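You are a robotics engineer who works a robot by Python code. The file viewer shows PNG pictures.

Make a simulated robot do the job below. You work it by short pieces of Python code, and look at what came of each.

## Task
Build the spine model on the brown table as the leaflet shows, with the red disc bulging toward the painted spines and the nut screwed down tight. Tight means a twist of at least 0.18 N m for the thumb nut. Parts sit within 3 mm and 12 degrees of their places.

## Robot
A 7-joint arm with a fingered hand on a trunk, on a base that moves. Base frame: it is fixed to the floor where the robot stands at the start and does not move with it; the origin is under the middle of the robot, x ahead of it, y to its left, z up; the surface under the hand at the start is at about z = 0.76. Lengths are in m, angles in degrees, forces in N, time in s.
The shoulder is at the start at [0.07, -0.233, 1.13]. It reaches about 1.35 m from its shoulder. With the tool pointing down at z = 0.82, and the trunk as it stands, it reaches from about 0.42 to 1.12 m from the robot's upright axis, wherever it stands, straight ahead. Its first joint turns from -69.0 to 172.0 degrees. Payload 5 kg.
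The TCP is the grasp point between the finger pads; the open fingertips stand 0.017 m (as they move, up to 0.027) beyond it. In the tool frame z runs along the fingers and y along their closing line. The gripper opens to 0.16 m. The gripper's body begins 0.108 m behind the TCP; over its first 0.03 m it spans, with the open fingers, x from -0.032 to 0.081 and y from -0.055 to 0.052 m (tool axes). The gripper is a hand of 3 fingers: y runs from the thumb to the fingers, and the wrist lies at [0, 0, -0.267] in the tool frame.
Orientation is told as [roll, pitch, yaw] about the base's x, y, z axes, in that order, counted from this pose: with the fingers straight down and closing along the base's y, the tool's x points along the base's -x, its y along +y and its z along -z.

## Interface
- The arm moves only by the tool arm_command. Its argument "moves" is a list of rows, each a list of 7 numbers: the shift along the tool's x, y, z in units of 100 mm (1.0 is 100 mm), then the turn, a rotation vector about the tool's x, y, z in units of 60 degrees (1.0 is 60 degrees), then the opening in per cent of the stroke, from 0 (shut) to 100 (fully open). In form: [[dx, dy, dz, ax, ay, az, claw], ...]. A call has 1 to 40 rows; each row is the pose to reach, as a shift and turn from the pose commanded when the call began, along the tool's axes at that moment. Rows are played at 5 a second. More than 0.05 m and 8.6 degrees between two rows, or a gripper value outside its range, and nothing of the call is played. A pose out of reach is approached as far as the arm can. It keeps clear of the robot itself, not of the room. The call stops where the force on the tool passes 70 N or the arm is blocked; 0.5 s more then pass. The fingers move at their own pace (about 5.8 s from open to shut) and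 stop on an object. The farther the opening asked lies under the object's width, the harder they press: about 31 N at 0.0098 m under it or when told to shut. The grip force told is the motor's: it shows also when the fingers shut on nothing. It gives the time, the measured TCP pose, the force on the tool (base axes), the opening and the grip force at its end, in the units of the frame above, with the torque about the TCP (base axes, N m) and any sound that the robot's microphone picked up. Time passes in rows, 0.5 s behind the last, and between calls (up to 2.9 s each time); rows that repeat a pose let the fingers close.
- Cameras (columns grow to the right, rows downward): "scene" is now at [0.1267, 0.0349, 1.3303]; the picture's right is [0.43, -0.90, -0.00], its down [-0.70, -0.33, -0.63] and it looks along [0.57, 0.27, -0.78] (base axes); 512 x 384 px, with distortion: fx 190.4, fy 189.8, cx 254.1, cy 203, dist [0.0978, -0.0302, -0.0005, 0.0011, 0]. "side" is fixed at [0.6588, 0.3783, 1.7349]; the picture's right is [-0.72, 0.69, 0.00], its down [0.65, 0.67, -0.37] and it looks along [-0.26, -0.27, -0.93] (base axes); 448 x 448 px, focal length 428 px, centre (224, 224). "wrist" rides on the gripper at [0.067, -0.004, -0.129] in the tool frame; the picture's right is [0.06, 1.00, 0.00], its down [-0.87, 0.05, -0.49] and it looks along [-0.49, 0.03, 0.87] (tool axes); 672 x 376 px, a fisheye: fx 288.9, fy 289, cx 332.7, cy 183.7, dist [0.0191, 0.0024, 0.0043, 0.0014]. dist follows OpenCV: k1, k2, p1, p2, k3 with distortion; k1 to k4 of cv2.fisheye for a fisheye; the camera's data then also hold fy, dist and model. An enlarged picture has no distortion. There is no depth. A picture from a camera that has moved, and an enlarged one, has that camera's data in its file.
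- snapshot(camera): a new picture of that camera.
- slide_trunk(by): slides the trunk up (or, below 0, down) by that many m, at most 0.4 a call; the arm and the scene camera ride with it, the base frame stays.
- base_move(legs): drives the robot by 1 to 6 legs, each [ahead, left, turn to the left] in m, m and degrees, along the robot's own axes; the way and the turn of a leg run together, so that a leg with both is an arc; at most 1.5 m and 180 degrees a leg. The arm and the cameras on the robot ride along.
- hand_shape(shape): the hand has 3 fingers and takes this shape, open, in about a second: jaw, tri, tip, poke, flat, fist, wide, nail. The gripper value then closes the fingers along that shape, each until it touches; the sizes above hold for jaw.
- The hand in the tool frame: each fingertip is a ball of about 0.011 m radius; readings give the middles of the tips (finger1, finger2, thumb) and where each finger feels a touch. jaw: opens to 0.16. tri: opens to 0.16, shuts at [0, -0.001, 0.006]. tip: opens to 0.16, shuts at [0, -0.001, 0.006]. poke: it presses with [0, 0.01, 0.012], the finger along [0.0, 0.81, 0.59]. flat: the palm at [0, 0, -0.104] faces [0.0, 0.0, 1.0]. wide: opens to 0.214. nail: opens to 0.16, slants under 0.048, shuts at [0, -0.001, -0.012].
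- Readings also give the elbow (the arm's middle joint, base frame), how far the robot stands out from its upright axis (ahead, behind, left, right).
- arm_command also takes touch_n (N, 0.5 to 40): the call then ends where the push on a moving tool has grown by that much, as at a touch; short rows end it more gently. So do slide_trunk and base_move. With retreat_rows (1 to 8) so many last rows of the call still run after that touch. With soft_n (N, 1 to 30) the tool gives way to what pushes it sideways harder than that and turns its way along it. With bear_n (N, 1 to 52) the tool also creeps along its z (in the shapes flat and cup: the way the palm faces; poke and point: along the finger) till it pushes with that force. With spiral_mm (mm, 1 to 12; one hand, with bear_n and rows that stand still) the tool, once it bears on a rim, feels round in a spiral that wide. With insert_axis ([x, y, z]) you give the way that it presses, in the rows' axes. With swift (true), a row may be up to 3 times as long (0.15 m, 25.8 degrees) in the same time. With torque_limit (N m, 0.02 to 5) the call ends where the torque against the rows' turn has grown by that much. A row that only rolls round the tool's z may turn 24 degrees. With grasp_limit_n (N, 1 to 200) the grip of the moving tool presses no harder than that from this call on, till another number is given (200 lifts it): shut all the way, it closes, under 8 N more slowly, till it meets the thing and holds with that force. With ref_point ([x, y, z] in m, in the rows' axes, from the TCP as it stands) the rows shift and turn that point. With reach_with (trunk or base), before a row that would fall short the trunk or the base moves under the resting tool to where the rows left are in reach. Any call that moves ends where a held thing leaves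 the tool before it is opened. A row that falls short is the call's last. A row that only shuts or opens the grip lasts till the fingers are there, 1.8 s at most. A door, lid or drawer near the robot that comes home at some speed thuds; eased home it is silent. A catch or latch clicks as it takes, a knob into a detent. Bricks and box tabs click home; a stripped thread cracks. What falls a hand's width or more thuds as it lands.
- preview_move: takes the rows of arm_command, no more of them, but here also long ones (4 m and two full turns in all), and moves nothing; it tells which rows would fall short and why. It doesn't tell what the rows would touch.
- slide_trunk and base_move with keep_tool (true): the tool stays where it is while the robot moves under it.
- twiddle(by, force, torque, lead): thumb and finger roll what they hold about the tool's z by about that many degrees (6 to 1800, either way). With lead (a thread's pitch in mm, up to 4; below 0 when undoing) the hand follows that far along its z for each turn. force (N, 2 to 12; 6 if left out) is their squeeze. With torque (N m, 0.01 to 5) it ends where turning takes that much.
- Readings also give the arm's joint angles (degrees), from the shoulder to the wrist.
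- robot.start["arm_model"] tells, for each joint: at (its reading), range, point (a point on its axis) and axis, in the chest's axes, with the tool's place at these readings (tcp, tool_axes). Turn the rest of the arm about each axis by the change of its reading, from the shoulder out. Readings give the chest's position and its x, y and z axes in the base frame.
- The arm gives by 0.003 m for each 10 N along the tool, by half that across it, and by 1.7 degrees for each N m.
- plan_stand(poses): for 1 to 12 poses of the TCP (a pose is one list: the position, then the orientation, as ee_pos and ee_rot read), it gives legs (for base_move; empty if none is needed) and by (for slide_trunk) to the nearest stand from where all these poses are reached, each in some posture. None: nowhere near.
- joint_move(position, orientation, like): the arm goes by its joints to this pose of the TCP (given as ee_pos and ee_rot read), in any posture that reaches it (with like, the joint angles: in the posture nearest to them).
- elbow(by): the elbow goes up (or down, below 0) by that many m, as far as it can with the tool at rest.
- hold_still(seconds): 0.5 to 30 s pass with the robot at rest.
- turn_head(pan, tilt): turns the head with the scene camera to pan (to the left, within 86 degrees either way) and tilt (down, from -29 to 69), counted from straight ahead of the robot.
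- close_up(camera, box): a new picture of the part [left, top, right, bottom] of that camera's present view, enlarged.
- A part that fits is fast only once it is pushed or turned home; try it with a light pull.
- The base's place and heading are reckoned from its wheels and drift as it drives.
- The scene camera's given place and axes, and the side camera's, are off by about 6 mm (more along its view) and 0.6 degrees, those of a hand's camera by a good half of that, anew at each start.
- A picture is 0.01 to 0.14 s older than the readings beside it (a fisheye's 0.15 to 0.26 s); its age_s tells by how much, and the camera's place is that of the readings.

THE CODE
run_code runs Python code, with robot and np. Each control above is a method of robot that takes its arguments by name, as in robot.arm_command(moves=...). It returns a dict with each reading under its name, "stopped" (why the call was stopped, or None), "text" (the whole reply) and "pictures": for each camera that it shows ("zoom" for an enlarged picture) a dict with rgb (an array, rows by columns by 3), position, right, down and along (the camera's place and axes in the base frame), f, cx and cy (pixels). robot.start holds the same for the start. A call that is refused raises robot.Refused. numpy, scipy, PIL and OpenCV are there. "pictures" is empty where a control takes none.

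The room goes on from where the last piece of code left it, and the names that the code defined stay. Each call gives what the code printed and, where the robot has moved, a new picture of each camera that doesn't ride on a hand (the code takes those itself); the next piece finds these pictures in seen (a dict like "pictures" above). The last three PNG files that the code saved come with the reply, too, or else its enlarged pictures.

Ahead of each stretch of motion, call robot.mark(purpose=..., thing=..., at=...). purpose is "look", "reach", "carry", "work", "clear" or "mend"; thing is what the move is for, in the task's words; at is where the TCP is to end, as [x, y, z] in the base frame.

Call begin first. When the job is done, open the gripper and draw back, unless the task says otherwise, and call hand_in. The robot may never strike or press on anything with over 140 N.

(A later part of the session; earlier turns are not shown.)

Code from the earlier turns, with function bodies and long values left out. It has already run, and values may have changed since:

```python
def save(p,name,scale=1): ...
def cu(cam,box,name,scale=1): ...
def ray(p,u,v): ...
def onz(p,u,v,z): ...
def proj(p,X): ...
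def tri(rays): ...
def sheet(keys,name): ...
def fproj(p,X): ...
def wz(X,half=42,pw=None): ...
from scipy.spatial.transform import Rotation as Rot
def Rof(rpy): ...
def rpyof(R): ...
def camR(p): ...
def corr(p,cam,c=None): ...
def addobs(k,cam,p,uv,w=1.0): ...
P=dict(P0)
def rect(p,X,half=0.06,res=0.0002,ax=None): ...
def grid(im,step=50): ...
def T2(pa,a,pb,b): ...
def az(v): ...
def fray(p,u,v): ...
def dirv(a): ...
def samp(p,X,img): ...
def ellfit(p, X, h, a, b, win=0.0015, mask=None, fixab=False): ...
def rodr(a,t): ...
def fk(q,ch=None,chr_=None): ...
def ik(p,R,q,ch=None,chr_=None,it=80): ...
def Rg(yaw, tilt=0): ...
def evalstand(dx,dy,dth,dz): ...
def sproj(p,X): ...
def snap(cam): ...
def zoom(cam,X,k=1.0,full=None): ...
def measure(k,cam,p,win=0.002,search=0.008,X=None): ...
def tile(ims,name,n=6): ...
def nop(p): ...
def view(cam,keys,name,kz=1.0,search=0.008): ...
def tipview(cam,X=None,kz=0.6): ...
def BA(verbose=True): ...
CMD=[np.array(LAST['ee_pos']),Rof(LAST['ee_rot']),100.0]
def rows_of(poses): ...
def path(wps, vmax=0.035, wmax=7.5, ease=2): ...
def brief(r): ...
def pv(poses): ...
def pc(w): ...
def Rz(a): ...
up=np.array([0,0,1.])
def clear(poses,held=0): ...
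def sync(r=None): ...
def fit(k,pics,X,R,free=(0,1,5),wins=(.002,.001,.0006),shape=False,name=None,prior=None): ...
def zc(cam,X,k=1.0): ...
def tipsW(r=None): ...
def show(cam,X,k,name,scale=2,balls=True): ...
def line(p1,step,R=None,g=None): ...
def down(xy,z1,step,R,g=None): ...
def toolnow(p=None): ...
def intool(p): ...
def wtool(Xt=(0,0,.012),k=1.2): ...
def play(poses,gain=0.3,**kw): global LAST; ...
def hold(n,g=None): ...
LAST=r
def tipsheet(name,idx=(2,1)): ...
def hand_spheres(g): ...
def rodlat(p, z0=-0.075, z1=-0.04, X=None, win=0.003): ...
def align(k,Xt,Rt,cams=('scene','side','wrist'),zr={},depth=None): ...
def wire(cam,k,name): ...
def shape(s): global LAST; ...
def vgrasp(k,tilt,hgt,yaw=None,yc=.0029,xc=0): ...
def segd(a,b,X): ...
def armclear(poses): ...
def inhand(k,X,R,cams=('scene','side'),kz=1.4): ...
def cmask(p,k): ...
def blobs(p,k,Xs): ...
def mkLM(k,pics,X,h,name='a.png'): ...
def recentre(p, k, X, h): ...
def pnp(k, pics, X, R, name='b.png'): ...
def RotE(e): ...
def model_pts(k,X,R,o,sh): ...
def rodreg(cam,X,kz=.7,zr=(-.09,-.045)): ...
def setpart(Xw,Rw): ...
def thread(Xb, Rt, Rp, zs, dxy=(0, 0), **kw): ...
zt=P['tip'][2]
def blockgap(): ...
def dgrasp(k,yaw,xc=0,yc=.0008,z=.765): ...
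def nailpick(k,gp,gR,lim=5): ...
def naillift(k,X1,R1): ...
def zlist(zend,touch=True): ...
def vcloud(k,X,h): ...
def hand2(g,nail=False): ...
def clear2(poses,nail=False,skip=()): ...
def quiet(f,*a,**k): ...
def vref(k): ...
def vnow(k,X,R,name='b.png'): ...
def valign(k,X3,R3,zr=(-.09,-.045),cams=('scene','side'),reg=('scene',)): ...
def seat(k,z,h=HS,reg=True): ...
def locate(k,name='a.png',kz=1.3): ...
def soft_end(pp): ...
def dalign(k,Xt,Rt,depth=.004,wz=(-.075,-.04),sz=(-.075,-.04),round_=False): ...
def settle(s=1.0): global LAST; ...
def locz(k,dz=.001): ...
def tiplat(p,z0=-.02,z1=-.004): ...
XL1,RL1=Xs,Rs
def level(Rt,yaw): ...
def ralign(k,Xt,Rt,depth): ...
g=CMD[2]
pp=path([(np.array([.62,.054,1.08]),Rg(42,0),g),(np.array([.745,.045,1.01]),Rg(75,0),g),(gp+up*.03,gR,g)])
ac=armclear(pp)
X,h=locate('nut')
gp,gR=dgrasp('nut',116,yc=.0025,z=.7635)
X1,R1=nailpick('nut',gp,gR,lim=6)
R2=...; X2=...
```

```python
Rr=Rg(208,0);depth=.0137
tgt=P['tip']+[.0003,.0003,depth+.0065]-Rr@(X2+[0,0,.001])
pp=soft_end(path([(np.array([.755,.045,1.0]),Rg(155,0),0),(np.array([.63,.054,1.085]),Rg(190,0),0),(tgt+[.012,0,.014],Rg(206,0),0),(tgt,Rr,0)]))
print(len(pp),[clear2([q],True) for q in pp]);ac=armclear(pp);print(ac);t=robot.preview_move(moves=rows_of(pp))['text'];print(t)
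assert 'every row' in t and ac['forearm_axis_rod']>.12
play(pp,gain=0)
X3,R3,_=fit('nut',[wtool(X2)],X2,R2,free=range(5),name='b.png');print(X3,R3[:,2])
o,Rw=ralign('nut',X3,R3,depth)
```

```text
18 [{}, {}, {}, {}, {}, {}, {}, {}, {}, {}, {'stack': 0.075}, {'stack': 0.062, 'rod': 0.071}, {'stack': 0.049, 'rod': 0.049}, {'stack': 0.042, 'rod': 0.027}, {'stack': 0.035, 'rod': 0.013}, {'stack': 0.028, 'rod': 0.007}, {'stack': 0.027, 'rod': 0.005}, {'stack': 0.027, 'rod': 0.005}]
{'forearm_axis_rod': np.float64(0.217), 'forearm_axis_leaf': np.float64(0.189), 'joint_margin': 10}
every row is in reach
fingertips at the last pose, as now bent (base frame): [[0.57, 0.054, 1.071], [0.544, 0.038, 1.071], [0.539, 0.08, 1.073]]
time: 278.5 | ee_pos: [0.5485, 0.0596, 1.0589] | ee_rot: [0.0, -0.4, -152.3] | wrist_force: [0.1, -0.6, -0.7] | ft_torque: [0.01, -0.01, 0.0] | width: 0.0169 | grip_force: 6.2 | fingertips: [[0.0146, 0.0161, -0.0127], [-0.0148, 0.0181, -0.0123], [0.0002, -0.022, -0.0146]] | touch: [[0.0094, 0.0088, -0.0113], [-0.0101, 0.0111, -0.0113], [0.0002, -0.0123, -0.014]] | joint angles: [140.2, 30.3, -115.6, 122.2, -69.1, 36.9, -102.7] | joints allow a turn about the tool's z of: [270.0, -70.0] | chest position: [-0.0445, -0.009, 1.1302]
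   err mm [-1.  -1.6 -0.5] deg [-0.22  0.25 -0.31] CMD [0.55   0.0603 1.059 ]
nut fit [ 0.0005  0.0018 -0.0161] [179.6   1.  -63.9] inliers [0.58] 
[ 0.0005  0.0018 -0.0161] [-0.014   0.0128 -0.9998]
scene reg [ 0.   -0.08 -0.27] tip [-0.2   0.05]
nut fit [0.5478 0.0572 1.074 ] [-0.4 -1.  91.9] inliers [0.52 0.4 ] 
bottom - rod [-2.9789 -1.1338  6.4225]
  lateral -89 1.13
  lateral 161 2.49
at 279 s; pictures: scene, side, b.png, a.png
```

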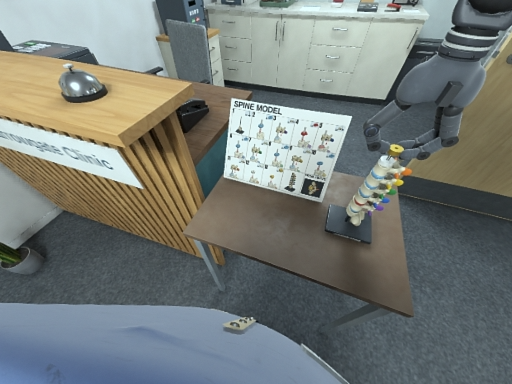

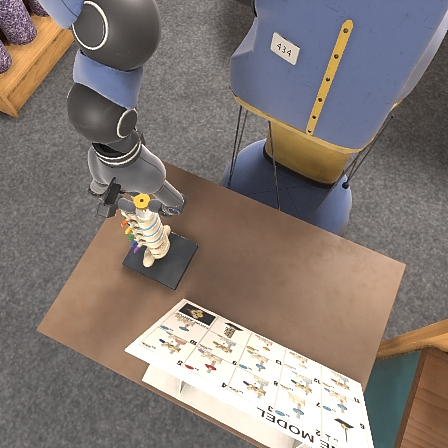

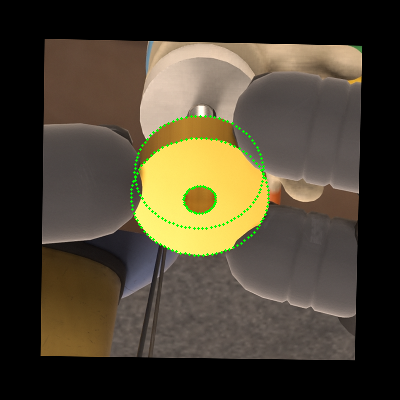

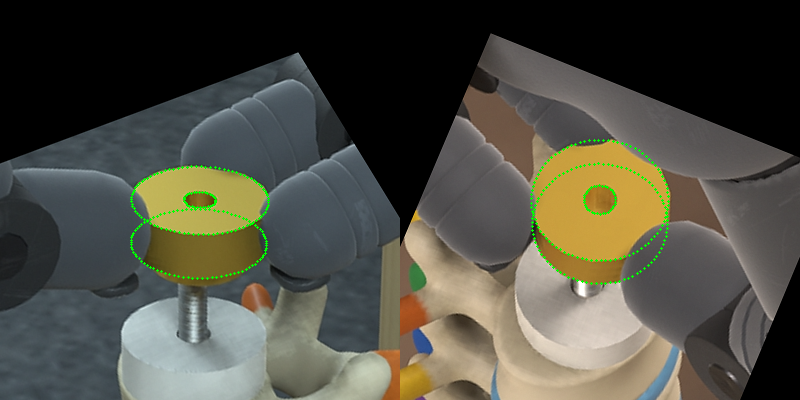

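```python
Xb,Rt=setpart(P['tip']+o,Rw)
Rw0=Rot.from_matrix([Rw,Rz(az(Rw[:,0]))]).mean().as_matrix()  # take out half of the measured tilt
thread(Xb,Rt,Rw0,[zt+.005,zt+.003,zt+.002,zt+.0018])
X3,R3,_=fit('nut',[wtool(X3)],X3,R3,free=range(5),name='b.png');print(X3,R3[:,2])
o,Rw=ralign('nut',X3,R3,depth)
pics=[zc(c,P['tip']+up*.008,.7) for c in('scene','side')]
fit('nut',pics,P['tip']+o+up*depth,Rw,free=range(5),wins=(.001,.0005,.0005))
show('scene',P['tip'],.5,'c.png',balls=False);
```

```text
time: 280.2 | ee_pos: [0.5521, 0.0617, 1.0542] | ee_rot: [0.3, -0.4, -152.1] | wrist_force: [0.5, -0.1, -0.9] | ft_torque: [-0.01, 0.0, 0.01] | width: 0.0169 | grip_force: 6.2 | fingertips: [[0.0146, 0.0161, -0.0127], [-0.0148, 0.0181, -0.0123], [0.0002, -0.022, -0.0146]] | touch: [[0.0089, 0.009, -0.0117], [-0.01, 0.0106, -0.0118], [-0.0003, -0.0119, -0.0138]] | joint angles: [140.1, 29.8, -116.4, 121.9, -68.5, 36.6, -103.1] | joints allow a turn about the tool's z of: [270.0, -70.0] | chest position: [-0.0445, -0.009, 1.1307]
   err mm [-0.6  0.1  0.5] deg [ 0.04  0.06 -0.1 ] CMD [0.5529 0.0614 1.0543]
nut fit [ 0.0005  0.0018 -0.0162] [179.6   0.9 -63.9] inliers [0.57] 
[ 0.0005  0.0018 -0.0162] [-0.0138  0.0114 -0.9998]
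scene reg [ 0.   -0.09 -0.18] tip [-0.25  0.15]
nut fit [0.551  0.0588 1.0696] [-0.2 -0.4 91.9] inliers [0.5  0.41] 
bottom - rod [0.134  0.3689 1.9774]
  lateral -89 -0.29
  lateral 161 0.04
nut fit [0.551  0.0588 1.0693] [-0.8 -0.6 91.9] inliers [0.53 0.39]
at 280 s; pictures: scene, side, b.png, a.png, c.png
```

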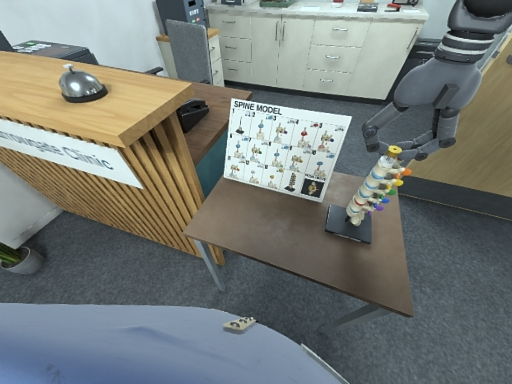

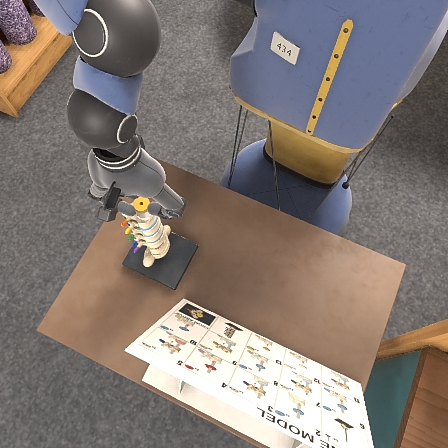

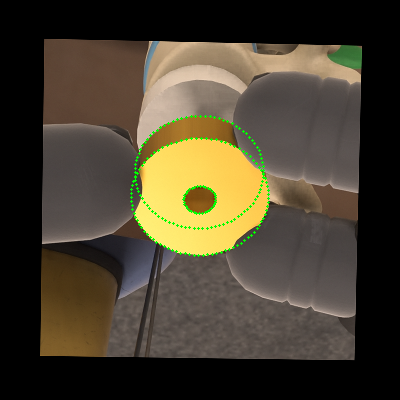

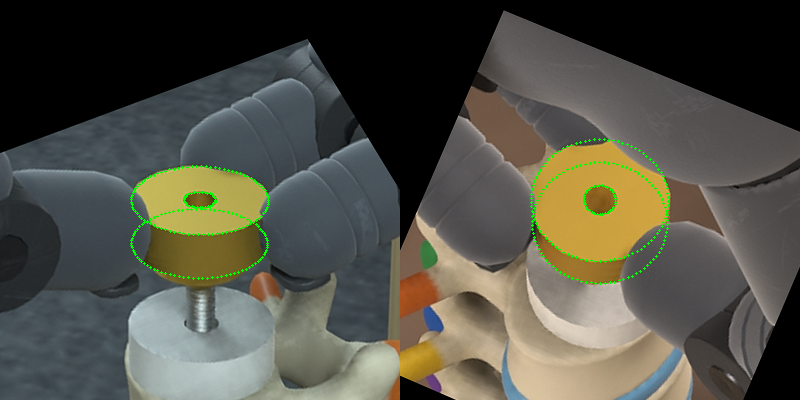

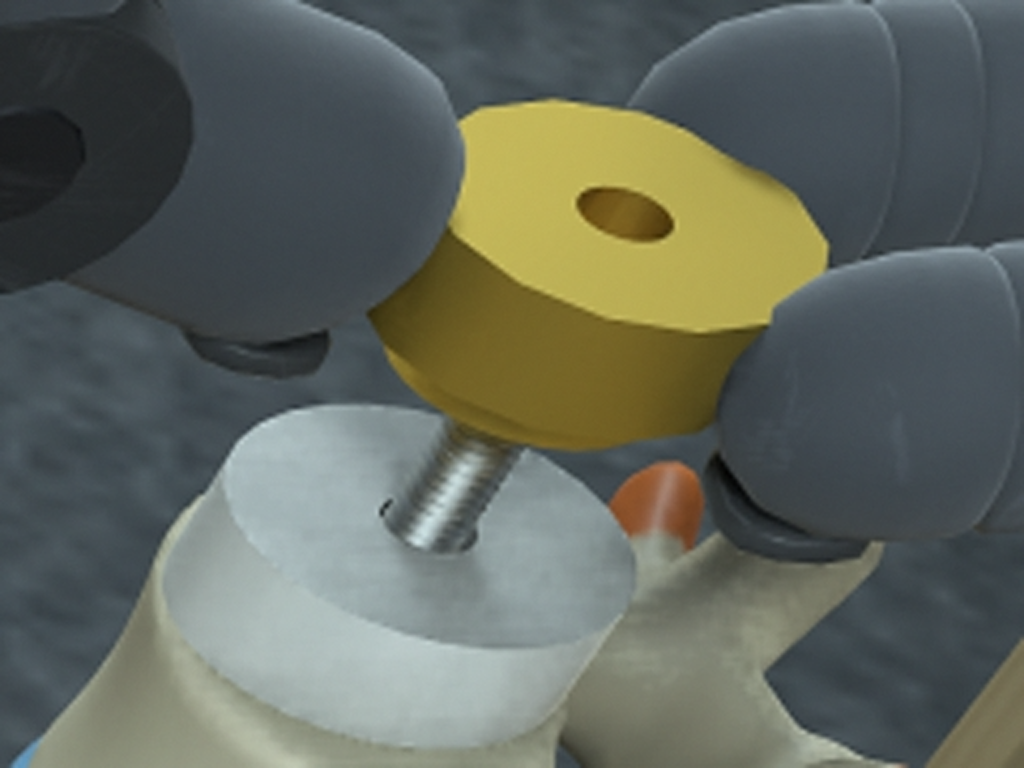

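```python
p0=CMD[0]+[-.0001,-.0003,0]
r=play([(p0,CMD[1],0)]*6,gain=0,bear_n=2);print(r['text'])
def nutw(z0,name='a.png',free=range(5)):
    Xs=P['tip'].copy();Xs[2]=z0;pics=[zc(c,P['tip']-up*.004,.8) for c in('scene','side')]
    Y=quiet(fit,'L1',[pics[0]],XL1,RL1,free=(1,2),wins=(.0015,.001,.0005))[0];print('L1 in scene',((Y-XL1)*1000).round(2))
    X,R,_=quiet(fit,'nut',pics,Xs,Rz(0),free=(0,1,2),wins=(.003,.002,.001));X,R,_=fit('nut',pics,X,R,free=free,wins=(.001,.0005,.0005),name=name);return X,R
Xn,Rn=nutw(CMD[0][2]+.0153)
X4,R4,_=fit('nut',[wtool(X3)],X3,R3,free=range(5),name='b.png')
```

```text
time: 281.6 | ee_pos: [0.5513, 0.0624, 1.0502] | ee_rot: [0.3, -0.4, -152.1] | wrist_force: [1.3, -0.3, 1.1] | mean force: [0.02, -0.15, -0.41] | ft_torque: [-0.02, 0.02, -0.01] | width: 0.0161 | grip_force: 6.7 | fingertips: [[0.0146, 0.0161, -0.0127], [-0.0148, 0.0181, -0.0123], [0.0003, -0.0215, -0.0132]] | touch: [[0.0091, 0.0092, -0.0111], [-0.01, 0.0099, -0.0117], [0.0002, -0.0126, -0.0126]] | joint angles: [139.8, 29.8, -116.4, 122.1, -68.3, 36.2, -102.9] | joints allow a turn about the tool's z of: [270.0, -70.0] | chest position: [-0.0445, -0.009, 1.1307]
   err mm [-1.2  0.4 -3.8] deg [ 0.04  0.01 -0.02] CMD [0.5528 0.0611 1.0505]
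time: 281.6
ee_pos: [0.5513, 0.0624, 1.0502]
ee_rot: [0.3, -0.4, -152.1]
wrist_force: [1.3, -0.3, 1.1]
mean force: [0.02, -0.15, -0.41]
ft_torque: [-0.02, 0.02, -0.01]
width: 0.0161
grip_force: 6.7
shape: nail
fingertips: [[0.0146, 0.0161, -0.0127], [-0.0148, 0.0181, -0.0123], [0.0003, -0.0215, -0.0132]]
touch: [[0.0091, 0.0092, -0.0111], [-0.01, 0.0099, -0.0117], [0.0002, -0.0126, -0.0126]]
joint angles: [139.8, 29.8, -116.4, 122.1, -68.3, 36.2, -102.9]
elbow: [0.476, -0.3585, 1.5053]
joints allow a turn about the tool's z of: [270.0, -70.0]
trunk travel left (down, up): [-0.52, 0.42]
robot x, y, heading: [-0.0505, -0.0053, 16.1]
stands out: [0.686, 0.28, 0.28, 0.58]
chest position: [-0.0445, -0.009, 1.1307]
chest axes: [[0.9611, 0.2762, -0.0037], [-0.2762, 0.9611, 0.0032], [0.0044, -0.002, 1.0]]
head pan, tilt: [25.4, 50.8]
L1 in scene [ 0.   -0.17 -0.39]
nut fit [0.5505 0.0591 1.0652] [-2.4  0.  -0. ] inliers [0.52 0.44] 
nut fit [ 0.0006  0.0016 -0.0154] [-179.5   -1.8  -63.9] inliers [0.57]
at 282 s; pictures: scene, side, a.png, b.png
```

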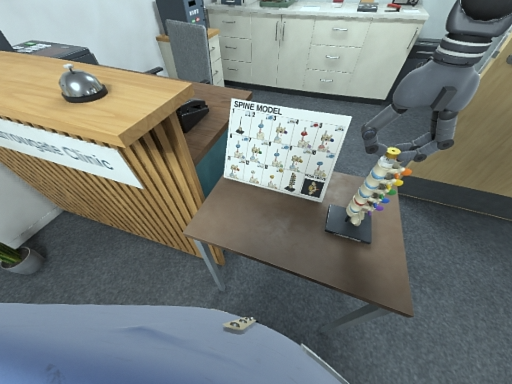

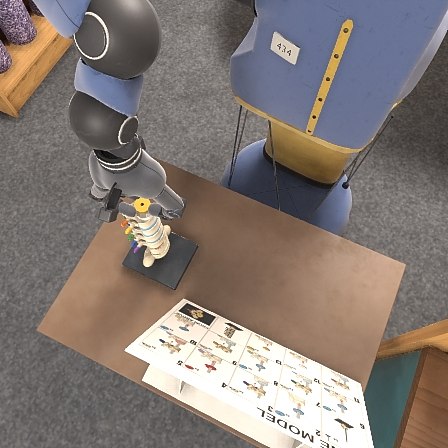

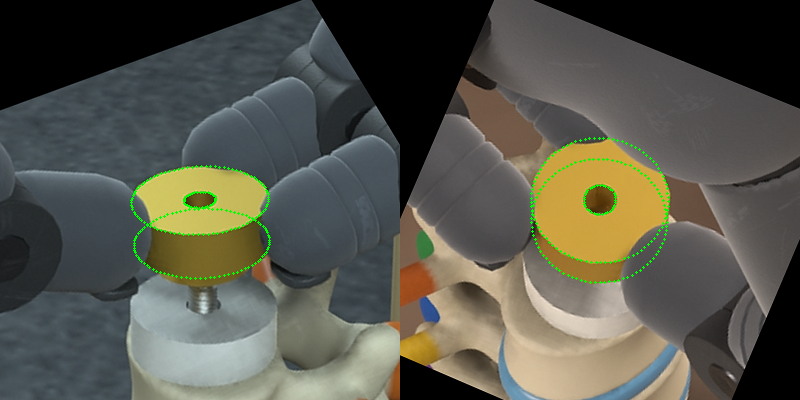

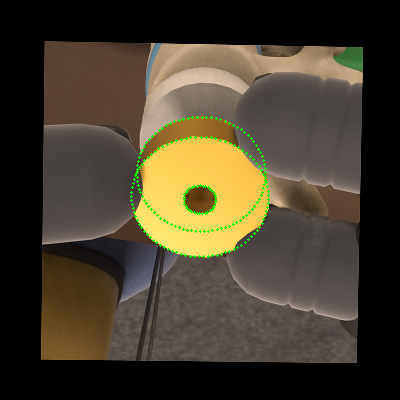

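```python
def angs(deg,step,ease=2):
    n=1
    while True:
        v=np.minimum(1,np.minimum(np.arange(1,n+1),np.arange(n,0,-1))/(ease+1))
        if v.sum()*step>=abs(deg): break
        n+=1
    return np.cumsum(v)/v.sum()*deg
CN=np.array([-.0002,.0013,0])
def turn(deg,step,g=0,c=None,tail=0,**kw):
    global LAST
    c=CN if c is None else c;A=list(angs(deg,step))+[deg]*tail
    r=robot.arm_command(moves=[[0,0,0,0,0,float(a/60),g] for a in A],ref_point=list(map(float,c)),**kw);LAST=r;brief(r);sync();CMD[2]=g;return r
robot.mark(purpose='work',thing='thumb nut',at=[.552,.06,1.04])
try: r=turn(90,12,bear_n=2,torque_limit=.15)
except robot.Refused as e:
    print('refused',e);r=turn(90,8.4,bear_n=2,torque_limit=.15)
print(r['text'])
X4,R4,_=fit('nut',[wtool(X4)],X4,R4,free=range(5),name='b.png')
Xn,Rn=nutw(Xn[2]-.0003)
```

```text
time: 284.0 | ee_pos: [0.5539, 0.0594, 1.0442] | ee_rot: [0.3, 0.1, 117.5] | wrist_force: [-1.9, -3.6, -1.2] | ft_torque: [0.03, -0.06, 0.04] | width: 0.0157 | grip_force: 6.3 | fingertips: [[0.0148, 0.0165, -0.0109], [-0.0148, 0.0181, -0.0123], [0.0003, -0.0215, -0.0132]] | touch: [[0.0093, 0.0101, -0.0109], [-0.0112, 0.0114, -0.0118], [0.0014, -0.0119, -0.0127]] | joint angles: [133.4, 32.1, -108.7, 122.0, -75.6, 33.7, -13.5] | joints allow a turn about the tool's z of: [180.0, -160.0] | chest position: [-0.0444, -0.0095, 1.1307]
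time: 284.0
ee_pos: [0.5539, 0.0594, 1.0442]
ee_rot: [0.3, 0.1, 117.5]
wrist_force: [-1.9, -3.6, -1.2]
ft_torque: [0.03, -0.06, 0.04]
width: 0.0157
grip_force: 6.3
shape: nail
fingertips: [[0.0148, 0.0165, -0.0109], [-0.0148, 0.0181, -0.0123], [0.0003, -0.0215, -0.0132]]
touch: [[0.0093, 0.0101, -0.0109], [-0.0112, 0.0114, -0.0118], [0.0014, -0.0119, -0.0127]]
joint angles: [133.4, 32.1, -108.7, 122.0, -75.6, 33.7, -13.5]
elbow: [0.5095, -0.3718, 1.4624]
joints allow a turn about the tool's z of: [180.0, -160.0]
trunk travel left (down, up): [-0.52, 0.42]
robot x, y, heading: [-0.0506, -0.0053, 16.1]
stands out: [0.686, 0.28, 0.28, 0.595]
chest position: [-0.0444, -0.0095, 1.1307]
chest axes: [[0.9611, 0.2762, -0.0037], [-0.2761, 0.9611, 0.0036], [0.0046, -0.0025, 1.0]]
head pan, tilt: [25.4, 50.8]
nut fit [ 0.001   0.002  -0.0154] [179.4  -1.7 -63.9] inliers [0.57] 
L1 in scene [0.   0.55 0.79]
nut fit [0.5524 0.0578 1.0638] [ 6.6 -2.5 -0.2] inliers [0.12 0.11]
at 284 s; pictures: scene, side, b.png, a.png
```

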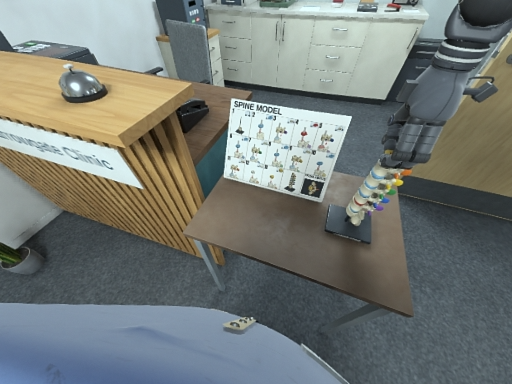

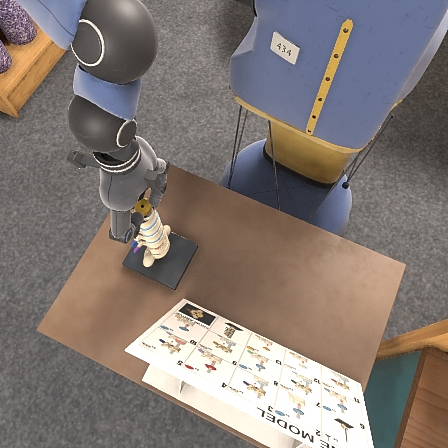

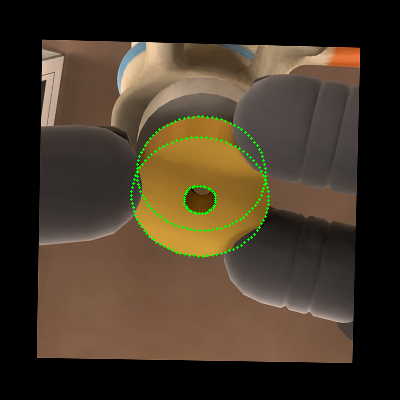

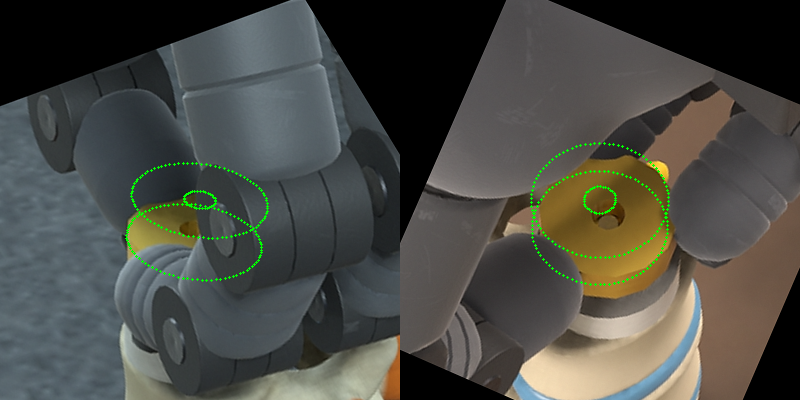

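```python
Xn,Rn=nutw(1.0592,free=(0,1,2))
pics=[zc(c,XL1-up*.005,.9) for c in('scene','side')]
Y,RY,_=fit('L1',pics,XL1,RL1,free=(0,1,2,5),wins=(.003,.002,.001,.0005),name='b.png');print((Y-XL1)*1000, XL1, az(RL1[:,0]))
show('scene',np.array([.53,.07,.77]),3,'c.png',balls=False)
print(toolnow()[0]);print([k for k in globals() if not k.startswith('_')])
```

```text
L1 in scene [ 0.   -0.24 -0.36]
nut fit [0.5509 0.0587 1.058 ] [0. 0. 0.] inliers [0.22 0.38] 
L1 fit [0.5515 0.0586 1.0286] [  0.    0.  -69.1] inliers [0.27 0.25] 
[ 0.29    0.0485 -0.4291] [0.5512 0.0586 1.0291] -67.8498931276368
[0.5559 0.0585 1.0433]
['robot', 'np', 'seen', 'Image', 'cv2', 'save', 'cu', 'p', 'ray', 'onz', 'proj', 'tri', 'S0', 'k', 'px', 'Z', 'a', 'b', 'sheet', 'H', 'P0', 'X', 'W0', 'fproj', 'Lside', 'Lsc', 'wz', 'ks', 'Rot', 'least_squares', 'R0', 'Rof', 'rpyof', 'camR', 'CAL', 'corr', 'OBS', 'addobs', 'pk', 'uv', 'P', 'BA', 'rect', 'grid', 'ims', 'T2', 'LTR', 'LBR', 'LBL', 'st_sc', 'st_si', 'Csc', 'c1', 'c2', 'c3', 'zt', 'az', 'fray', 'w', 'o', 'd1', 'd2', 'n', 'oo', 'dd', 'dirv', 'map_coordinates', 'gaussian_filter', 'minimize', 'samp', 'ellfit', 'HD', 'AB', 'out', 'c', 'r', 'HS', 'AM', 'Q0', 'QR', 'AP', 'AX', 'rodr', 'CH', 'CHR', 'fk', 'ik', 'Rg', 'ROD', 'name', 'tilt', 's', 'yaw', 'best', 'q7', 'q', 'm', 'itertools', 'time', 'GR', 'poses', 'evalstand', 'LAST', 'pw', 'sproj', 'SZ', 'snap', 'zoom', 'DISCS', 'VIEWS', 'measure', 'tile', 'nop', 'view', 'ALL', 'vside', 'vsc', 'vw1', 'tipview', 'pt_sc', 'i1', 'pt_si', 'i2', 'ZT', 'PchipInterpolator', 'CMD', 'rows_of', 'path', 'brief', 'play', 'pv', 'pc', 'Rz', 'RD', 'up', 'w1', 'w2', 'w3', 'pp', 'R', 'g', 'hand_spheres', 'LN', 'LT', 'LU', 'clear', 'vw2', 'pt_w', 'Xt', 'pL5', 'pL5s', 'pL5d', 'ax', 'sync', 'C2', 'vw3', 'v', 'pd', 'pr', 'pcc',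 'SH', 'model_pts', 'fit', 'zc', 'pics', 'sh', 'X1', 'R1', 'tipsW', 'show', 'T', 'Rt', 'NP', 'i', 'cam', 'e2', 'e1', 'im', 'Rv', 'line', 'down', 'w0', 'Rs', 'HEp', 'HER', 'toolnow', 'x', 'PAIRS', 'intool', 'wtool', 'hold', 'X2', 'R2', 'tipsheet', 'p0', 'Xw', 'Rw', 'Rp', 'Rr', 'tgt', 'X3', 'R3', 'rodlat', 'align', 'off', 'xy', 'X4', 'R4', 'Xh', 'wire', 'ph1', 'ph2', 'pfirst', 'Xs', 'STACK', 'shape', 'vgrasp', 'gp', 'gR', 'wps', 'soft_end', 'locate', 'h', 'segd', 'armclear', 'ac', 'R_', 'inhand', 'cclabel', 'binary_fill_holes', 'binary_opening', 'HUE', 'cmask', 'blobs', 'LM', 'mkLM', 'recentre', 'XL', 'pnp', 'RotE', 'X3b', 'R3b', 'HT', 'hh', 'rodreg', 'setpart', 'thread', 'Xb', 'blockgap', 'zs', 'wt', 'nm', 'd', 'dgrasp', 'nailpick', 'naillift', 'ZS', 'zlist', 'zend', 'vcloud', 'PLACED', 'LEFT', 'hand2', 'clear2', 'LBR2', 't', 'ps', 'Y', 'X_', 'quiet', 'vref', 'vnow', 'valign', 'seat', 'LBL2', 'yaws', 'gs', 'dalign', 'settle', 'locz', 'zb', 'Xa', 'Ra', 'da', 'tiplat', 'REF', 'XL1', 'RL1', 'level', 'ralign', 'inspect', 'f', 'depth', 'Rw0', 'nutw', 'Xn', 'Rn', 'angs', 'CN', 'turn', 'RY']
at 284 s; pictures: a.png, b.png, c.png
```

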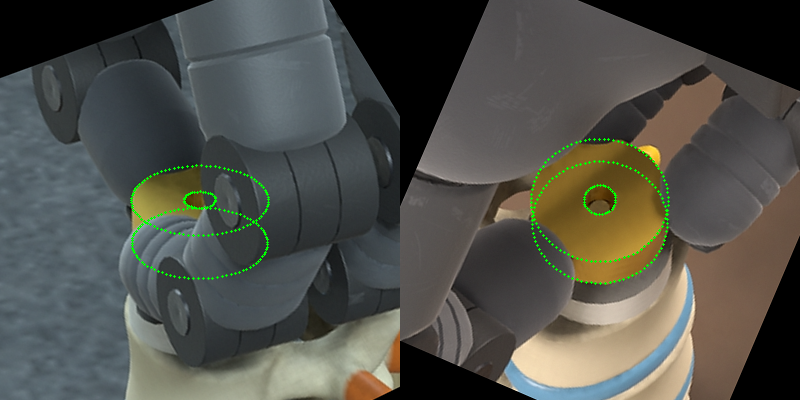

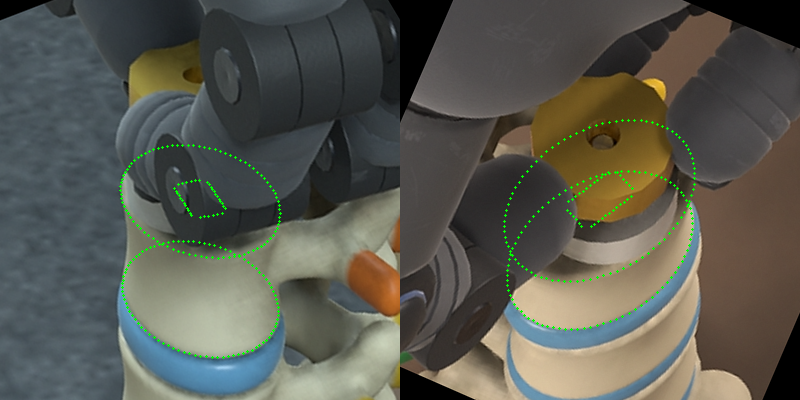

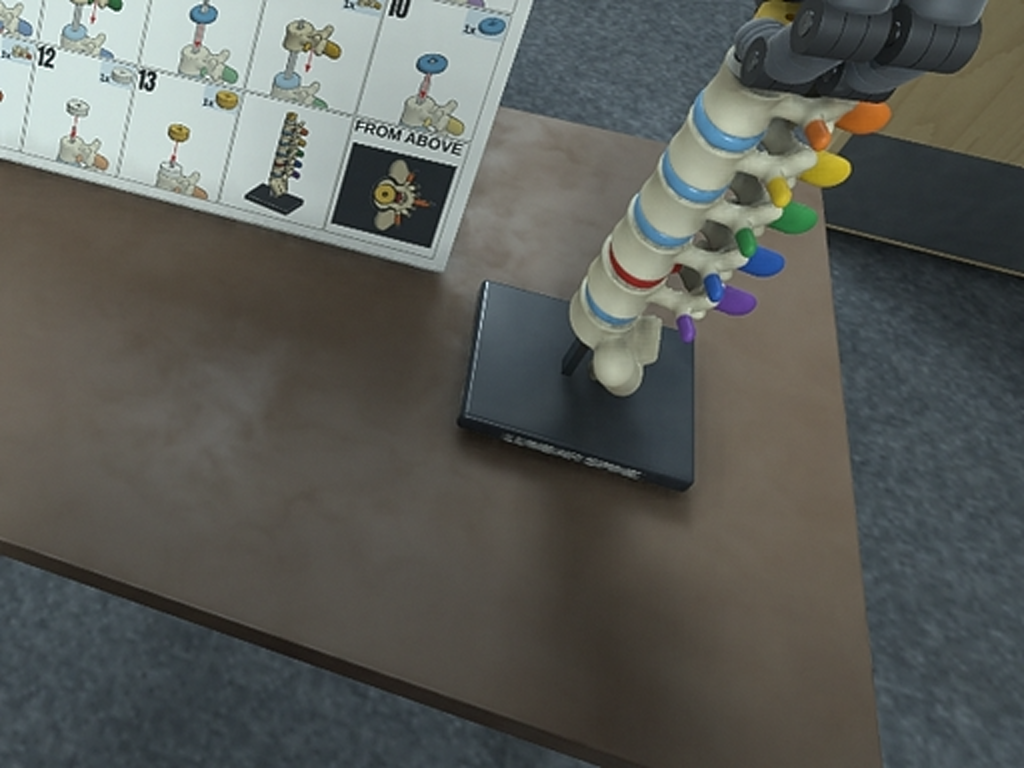

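```python
CN=np.array([-.0008,.0011,0])
def turn(deg,step,g=0,c=None,tail=0,shift=(0,0,0),dz=0,**kw):
    global LAST
    c=CN if c is None else c;A=list(angs(deg,step))+[deg]*tail;s=CMD[1].T@np.array(shift,float)
    rows=[[*map(float,s*min(1,(i+1)/2)+[0,0,dz*a/deg])] for i,a in enumerate(A)]
    r=robot.arm_command(moves=[[v[0]*10,v[1]*10,v[2]*10,0,0,float(a/60),g] for v,a in zip(rows,A)],ref_point=list(map(float,c)),**kw);LAST=r;brief(r);sync();CMD[2]=g;return r
try: r=turn(150,12,shift=(-.0005,-.001,0),bear_n=2,torque_limit=.15)
except robot.Refused as e:
    print('refused',e);r=turn(150,8.4,shift=(-.0005,-.001,0),bear_n=2,torque_limit=.15)
print(r['text'])
X4,R4,_=fit('nut',[wtool(X4)],X4,R4,free=range(5),name='b.png')
def nutz(z0,name='a.png'):
    p=zc('scene',P['tip']-up*.006,.8);Y=quiet(fit,'L1',[p],XL1,RL1,free=(1,2),wins=(.0015,.001,.0005))[0];print('L1 in scene',((Y-XL1)*1000).round(2))
    Xs=P['tip'].copy();Xs[2]=z0;X,R,_=fit('nut',[p],Xs,Rz(0),free=(1,2),wins=(.003,.002,.001,.0005),name=name);return X
Xn=nutz(CMD[0][2]+.0142)
show('scene',P['tip']-up*.008,.6,'c.png',balls=False);
```

```text
time: 287.5 | ee_pos: [0.5504, 0.0589, 1.0419] | ee_rot: [-0.6, 0.0, -32.2] | wrist_force: [-0.1, -0.8, 0.9] | ft_torque: [0.03, -0.05, 0.05] | width: 0.0165 | grip_force: 4.2 | fingertips: [[0.0151, 0.0162, -0.0119], [-0.0148, 0.0181, -0.0123], [0.0003, -0.0215, -0.0132]] | touch: [[0.009, 0.0101, -0.0118], [-0.0104, 0.0114, -0.0112], [0.0013, -0.0114, -0.0134]] | joint angles: [125.6, 33.4, -98.5, 121.7, -84.8, 31.3, 135.6] | joints allow a turn about the tool's z of: [30.0, -310.0] | chest position: [-0.0444, -0.0092, 1.1307]
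time: 287.5
ee_pos: [0.5504, 0.0589, 1.0419]
ee_rot: [-0.6, 0.0, -32.2]
wrist_force: [-0.1, -0.8, 0.9]
ft_torque: [0.03, -0.05, 0.05]
width: 0.0165
grip_force: 4.2
shape: nail
fingertips: [[0.0151, 0.0162, -0.0119], [-0.0148, 0.0181, -0.0123], [0.0003, -0.0215, -0.0132]]
touch: [[0.009, 0.0101, -0.0118], [-0.0104, 0.0114, -0.0112], [0.0013, -0.0114, -0.0134]]
joint angles: [125.6, 33.4, -98.5, 121.7, -84.8, 31.3, 135.6]
elbow: [0.5426, -0.3655, 1.4104]
joints allow a turn about the tool's z of: [30.0, -310.0]
trunk travel left (down, up): [-0.52, 0.42]
robot x, y, heading: [-0.0505, -0.0053, 16.1]
stands out: [0.675, 0.28, 0.28, 0.599]
chest position: [-0.0444, -0.0092, 1.1307]
chest axes: [[0.9611, 0.2762, -0.0038], [-0.2762, 0.9611, 0.0034], [0.0046, -0.0023, 1.0]]
head pan, tilt: [25.4, 50.8]
nut fit [ 0.0008  0.0017 -0.0162] [179.6  -0.5 -63.9] inliers [0.55] 
L1 in scene [ 0.   -0.14 -0.15]
nut fit [0.5509 0.0586 1.0577] [0. 0. 0.] inliers [0.5]
at 287 s; pictures: scene, side, b.png, a.png, c.png
```

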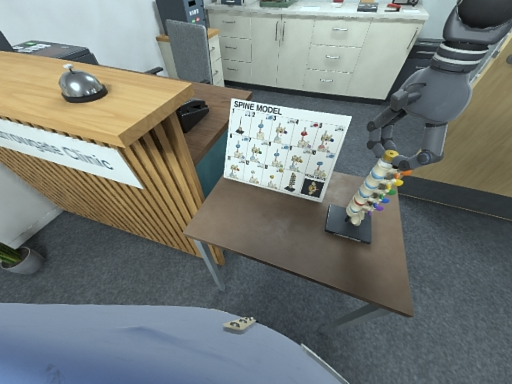

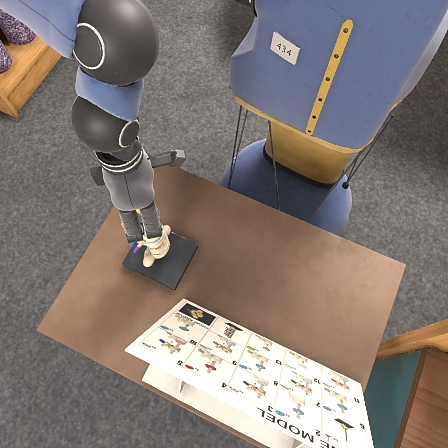

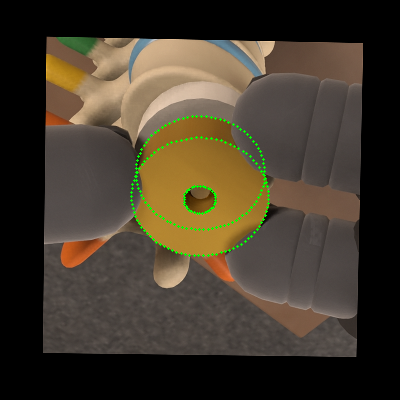

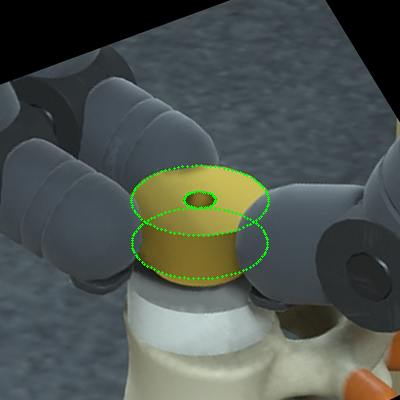

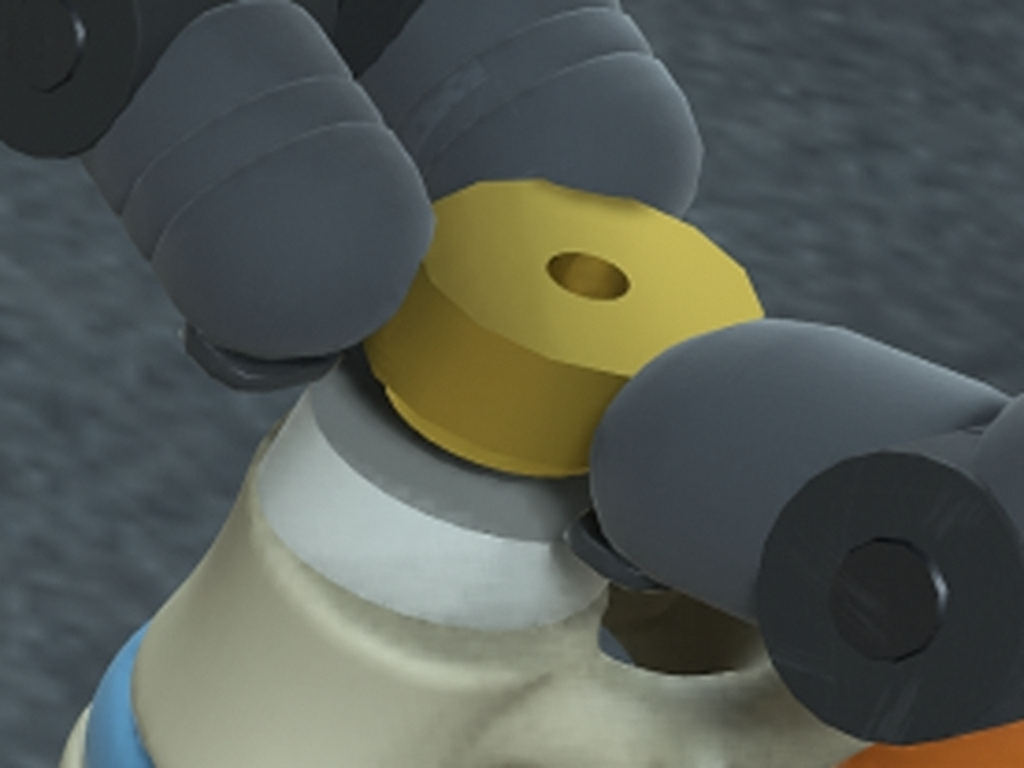

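```python
def rewind(deg,lift=.0005,shift=(0,0,0),lim=6,step=22):
    global LAST
    A=angs(-deg,step);s=CMD[1].T@np.array(shift,float)+[0,0,-lift]
    rows=[[0,0,0,0,0,0,20]]+[[*map(float,s*10*a/A[-1]),0,0,float(a/60),20] for a in A];rows.append(rows[-1][:6]+[0])
    r=robot.arm_command(moves=rows,ref_point=list(map(float,CN)),grasp_limit_n=lim);LAST=r;brief(r);sync();CMD[2]=0;return r
r=rewind(298,lift=.001)
if not r['stopped'] and .013<r['width']<.021 and np.hypot(*r['wrist_force'][:2])<4:
    r=turn(318,15,bear_n=2,torque_limit=.12)
    print(r['stopped'])
X4,R4,_=fit('nut',[wtool(X4)],X4,R4,free=range(5),name='b.png')
Xn=nutz(Xn[2]-.0009)
```

```text
time: 293.4 | ee_pos: [0.5498, 0.0614, 1.0418] | ee_rot: [-0.2, -1.0, -94.3] | wrist_force: [1.7, 0.3, -0.8] | ft_torque: [0.03, 0.04, -0.02] | width: 0.0175 | grip_force: 4.3 | fingertips: [[0.0154, 0.0168, -0.0126], [-0.0148, 0.0181, -0.0123], [0.0004, -0.0227, -0.0133]] | touch: [[0.0092, 0.0108, -0.0123], [-0.0088, 0.0119, -0.0114], [-0.0008, -0.0111, -0.0128]] | joint angles: [146.5, 26.0, -126.4, 123.1, -57.7, 37.7, -158.3] | joints allow a turn about the tool's z of: [330.0, -10.0] | chest position: [-0.0445, -0.0089, 1.1307]
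time: 298.6 | ee_pos: [0.5497, 0.06, 1.0397] | ee_rot: [-0.7, -0.3, -52.4] | wrist_force: [2.9, 0.4, 0.3] | ft_torque: [0.01, 0.05, 0.0] | width: 0.0175 | grip_force: 5.9 | fingertips: [[0.0154, 0.0168, -0.0126], [-0.0142, 0.0193, -0.0129], [0.0002, -0.0219, -0.0143]] | touch: [[0.0101, 0.0097, -0.0124], [-0.0098, 0.0107, -0.0132], [0.0003, -0.0122, -0.0134]] | joint angles: [125.9, 33.4, -99.1, 121.9, -84.2, 31.4, 155.9] | joints allow a turn about the tool's z of: [10.0, -330.0] | chest position: [-0.044, -0.009, 1.1307]
None
nut fit [ 0.0009  0.0015 -0.0176] [179.4  -0.5 -63.9] inliers [0.58] 
L1 in scene [ 0.   -0.12  0.05]
nut fit [0.5509 0.0586 1.0567] [0. 0. 0.] inliers [0.49]
at 299 s; pictures: scene, side, b.png, a.png
```

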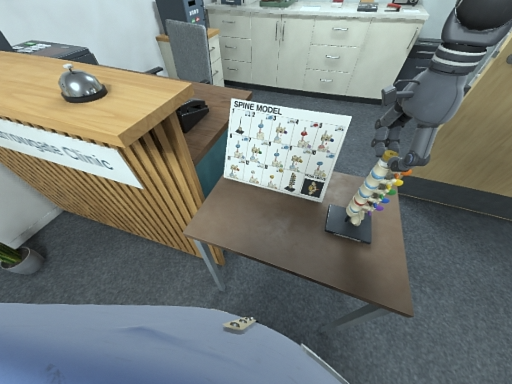

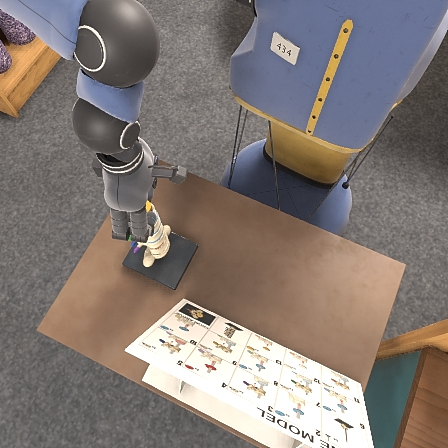

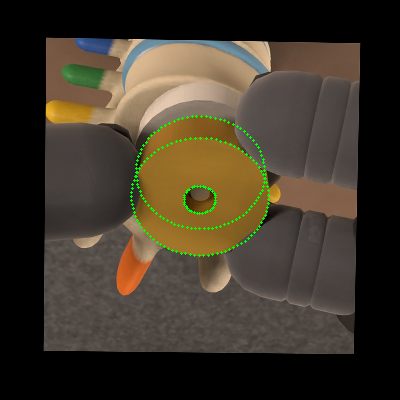

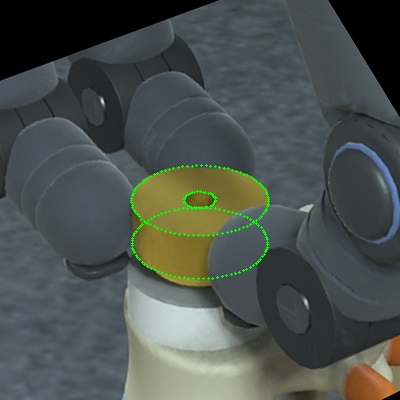

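```python
sh_=np.array([.0006,0,0]);lift=.003
for i in range(2):
    r=rewind(318,lift=lift,shift=sh_);f1=np.array(r['wrist_force'])
    if r['stopped'] or not .013<r['width']<.021 or np.hypot(*f1[:2])>4: break
    r=turn(318,15,dz=.001,torque_limit=.12);f2=np.array(r['wrist_force'])
    X4,R4,_=fit('nut',[wtool(X4)],X4,R4,free=range(5),wins=(.003,.002,.001,.0005),name='b.png');Xn=nutz(Xn[2]-.001)
    if r['stopped']: print(r['text']);break
    sh_=np.r_[(f1+f2)[:2]/2*.0002,0];lift=float(np.clip(-.0148-X4[2],-.001,.002))
```

```text
time: 304.9 | ee_pos: [0.5509, 0.061, 1.042] | ee_rot: [-0.1, -0.3, -94.4] | wrist_force: [2.3, -0.2, -0.3] | ft_torque: [-0.03, 0.01, 0.02] | width: 0.0168 | grip_force: 4.3 | fingertips: [[0.0149, 0.0156, -0.0124], [-0.0144, 0.0182, -0.0126], [-0.0002, -0.0227, -0.014]] | touch: [[0.0092, 0.009, -0.0115], [-0.0105, 0.0106, -0.0122], [0.0013, -0.013, -0.0142]] | joint angles: [147.6, 25.6, -128.2, 123.4, -55.4, 37.8, -157.9] | joints allow a turn about the tool's z of: [330.0, -10.0] | chest position: [-0.0445, -0.0089, 1.1303]
time: 310.3 | ee_pos: [0.5501, 0.0596, 1.0424] | ee_rot: [-0.6, -0.4, -52.3] | wrist_force: [-0.3, 2.8, 0.4] | ft_torque: [-0.03, -0.08, 0.03] | width: 0.0152 | grip_force: 5.8 | fingertips: [[0.0149, 0.0156, -0.0124], [-0.0147, 0.017, -0.013], [-0.0003, -0.0233, -0.0129]] | touch: [[0.009, 0.0089, -0.0112], [-0.0114, 0.0099, -0.0121], [0.0013, -0.0143, -0.0136]] | joint angles: [138.4, 30.3, -115.4, 122.6, -69.3, 35.1, 157.5] | joints allow a turn about the tool's z of: [10.0, -330.0] | chest position: [-0.0445, -0.0086, 1.1304]
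nut fit [ 0.0015  0.0009 -0.0158] [179.6  -0.3 -63.9] inliers [0.54] 
L1 in scene [ 0.   -0.05  0.07]
nut fit [0.5509 0.0587 1.0559] [0. 0. 0.] inliers [0.45] 
time: 316.2 | ee_pos: [0.5525, 0.0614, 1.0421] | ee_rot: [-0.3, -0.5, -94.1] | wrist_force: [2.6, -0.1, 0.2] | ft_torque: [0.0, 0.01, 0.0] | width: 0.0169 | grip_force: 4.3 | fingertips: [[0.0144, 0.0163, -0.0107], [-0.0142, 0.0181, -0.0106], [0.0004, -0.0246, -0.0132]] | touch: [[0.0078, 0.0092, -0.0111], [-0.0104, 0.011, -0.0115], [0.0001, -0.0143, -0.0126]] | joint angles: [147.8, 25.4, -128.4, 123.1, -55.3, 38.3, -158.3] | joints allow a turn about the tool's z of: [330.0, -10.0] | chest position: [-0.0446, -0.0088, 1.1303]
time: 321.5 | ee_pos: [0.5507, 0.0605, 1.041] | ee_rot: [-0.5, -0.2, -52.1] | wrist_force: [0.5, 1.5, 0.2] | ft_torque: [0.0, -0.01, 0.02] | width: 0.016 | grip_force: 5.4 | fingertips: [[0.0149, 0.0155, -0.0129], [-0.015, 0.0176, -0.0118], [0.0004, -0.0246, -0.0132]] | touch: [[0.0094, 0.0084, -0.0114], [-0.0095, 0.0102, -0.0115], [0.0008, -0.0136, -0.0133]] | joint angles: [137.9, 30.5, -114.7, 122.6, -69.8, 35.0, 157.3] | joints allow a turn about the tool's z of: [10.0, -330.0] | chest position: [-0.0444, -0.009, 1.13]
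nut fit [ 0.0011  0.0004 -0.0147] [179.   -1.1 -63.9] inliers [0.55] 
L1 in scene [ 0.   -0.18  0.02]
nut fit [0.5509 0.0586 1.055 ] [0. 0. 0.] inliers [0.41]
at 321 s; pictures: scene, side, b.png, a.png
```

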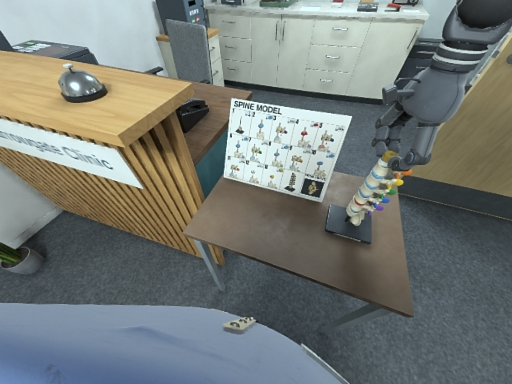

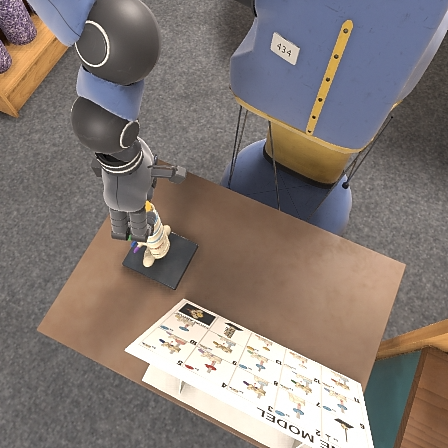

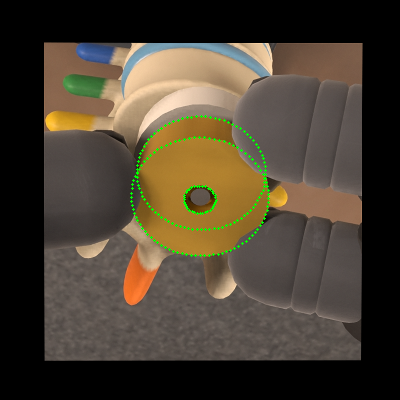

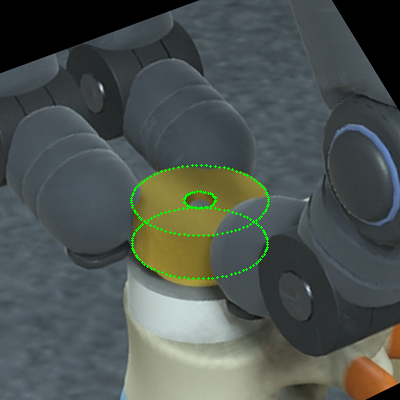

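```python
def meanT(n=1):
    return np.array(LAST['ft_torque'])
r=rewind(318,lift=0,lim=10);f1=np.array(r['wrist_force'])
if not r['stopped'] and .012<r['width']<.021 and np.hypot(*f1[:2])<5:
    r=turn(318,12,dz=.0009,torque_limit=.11);print(r['text'])
X4,R4,_=fit('nut',[wtool(X4)],X4,R4,free=range(5),wins=(.003,.002,.001,.0005),name='b.png');Xn=nutz(Xn[2]-.0008)
```

```text
time: 328.0 | ee_pos: [0.5514, 0.0615, 1.0405] | ee_rot: [-0.3, -0.3, -94.3] | wrist_force: [1.2, 1.0, 0.4] | ft_torque: [-0.03, 0.0, 0.03] | width: 0.0168 | grip_force: 7.4 | fingertips: [[0.0149, 0.0155, -0.0129], [-0.0148, 0.0191, -0.0125], [0.0, -0.023, -0.0129]] | touch: [[0.0076, 0.0101, -0.0124], [-0.0102, 0.0121, -0.0119], [-0.0026, -0.0132, -0.0135]] | joint angles: [147.3, 25.7, -127.9, 123.4, -55.7, 37.6, -157.9] | joints allow a turn about the tool's z of: [330.0, -10.0] | chest position: [-0.0439, -0.0096, 1.1298]
time: 334.3 | ee_pos: [0.5499, 0.0615, 1.0411] | ee_rot: [-0.5, -0.2, -52.0] | wrist_force: [-3.9, 2.3, 0.7] | ft_torque: [-0.01, -0.07, 0.1] | width: 0.0146 | grip_force: 10.0 | fingertips: [[0.0148, 0.0139, -0.0113], [-0.0158, 0.0172, -0.0124], [0.0, -0.023, -0.0129]] | touch: [[0.0081, 0.0095, -0.0111], [-0.0098, 0.0117, -0.0125], [-0.0016, -0.013, -0.0141]] | joint angles: [137.9, 30.4, -114.9, 122.7, -69.5, 34.9, 157.3] | joints allow a turn about the tool's z of: [10.0, -330.0] | chest position: [-0.0443, -0.0096, 1.129]
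time: 334.3
ee_pos: [0.5499, 0.0615, 1.0411]
ee_rot: [-0.5, -0.2, -52.0]
wrist_force: [-3.9, 2.3, 0.7]
ft_torque: [-0.01, -0.07, 0.1]
width: 0.0146
grip_force: 10.0
shape: nail
fingertips: [[0.0148, 0.0139, -0.0113], [-0.0158, 0.0172, -0.0124], [0.0, -0.023, -0.0129]]
touch: [[0.0081, 0.0095, -0.0111], [-0.0098, 0.0117, -0.0125], [-0.0016, -0.013, -0.0141]]
joint angles: [137.9, 30.4, -114.9, 122.7, -69.5, 34.9, 157.3]
elbow: [0.4854, -0.3621, 1.4911]
joints allow a turn about the tool's z of: [10.0, -330.0]
trunk travel left (down, up): [-0.52, 0.42]
robot x, y, heading: [-0.0505, -0.0053, 16.1]
stands out: [0.682, 0.28, 0.28, 0.584]
chest position: [-0.0443, -0.0096, 1.129]
chest axes: [[0.9611, 0.2763, -0.0035], [-0.2763, 0.9611, 0.0029], [0.0042, -0.0018, 1.0]]
head pan, tilt: [25.4, 50.8]
nut fit [ 0.0003  0.001  -0.0146] [179.1  -1.  -63.9] inliers [0.52] 
L1 in scene [ 0.    0.2  -0.59]
nut fit [0.5509 0.0588 1.0541] [0. 0. 0.] inliers [0.39]
at 334 s; pictures: scene, side, b.png, a.png
```

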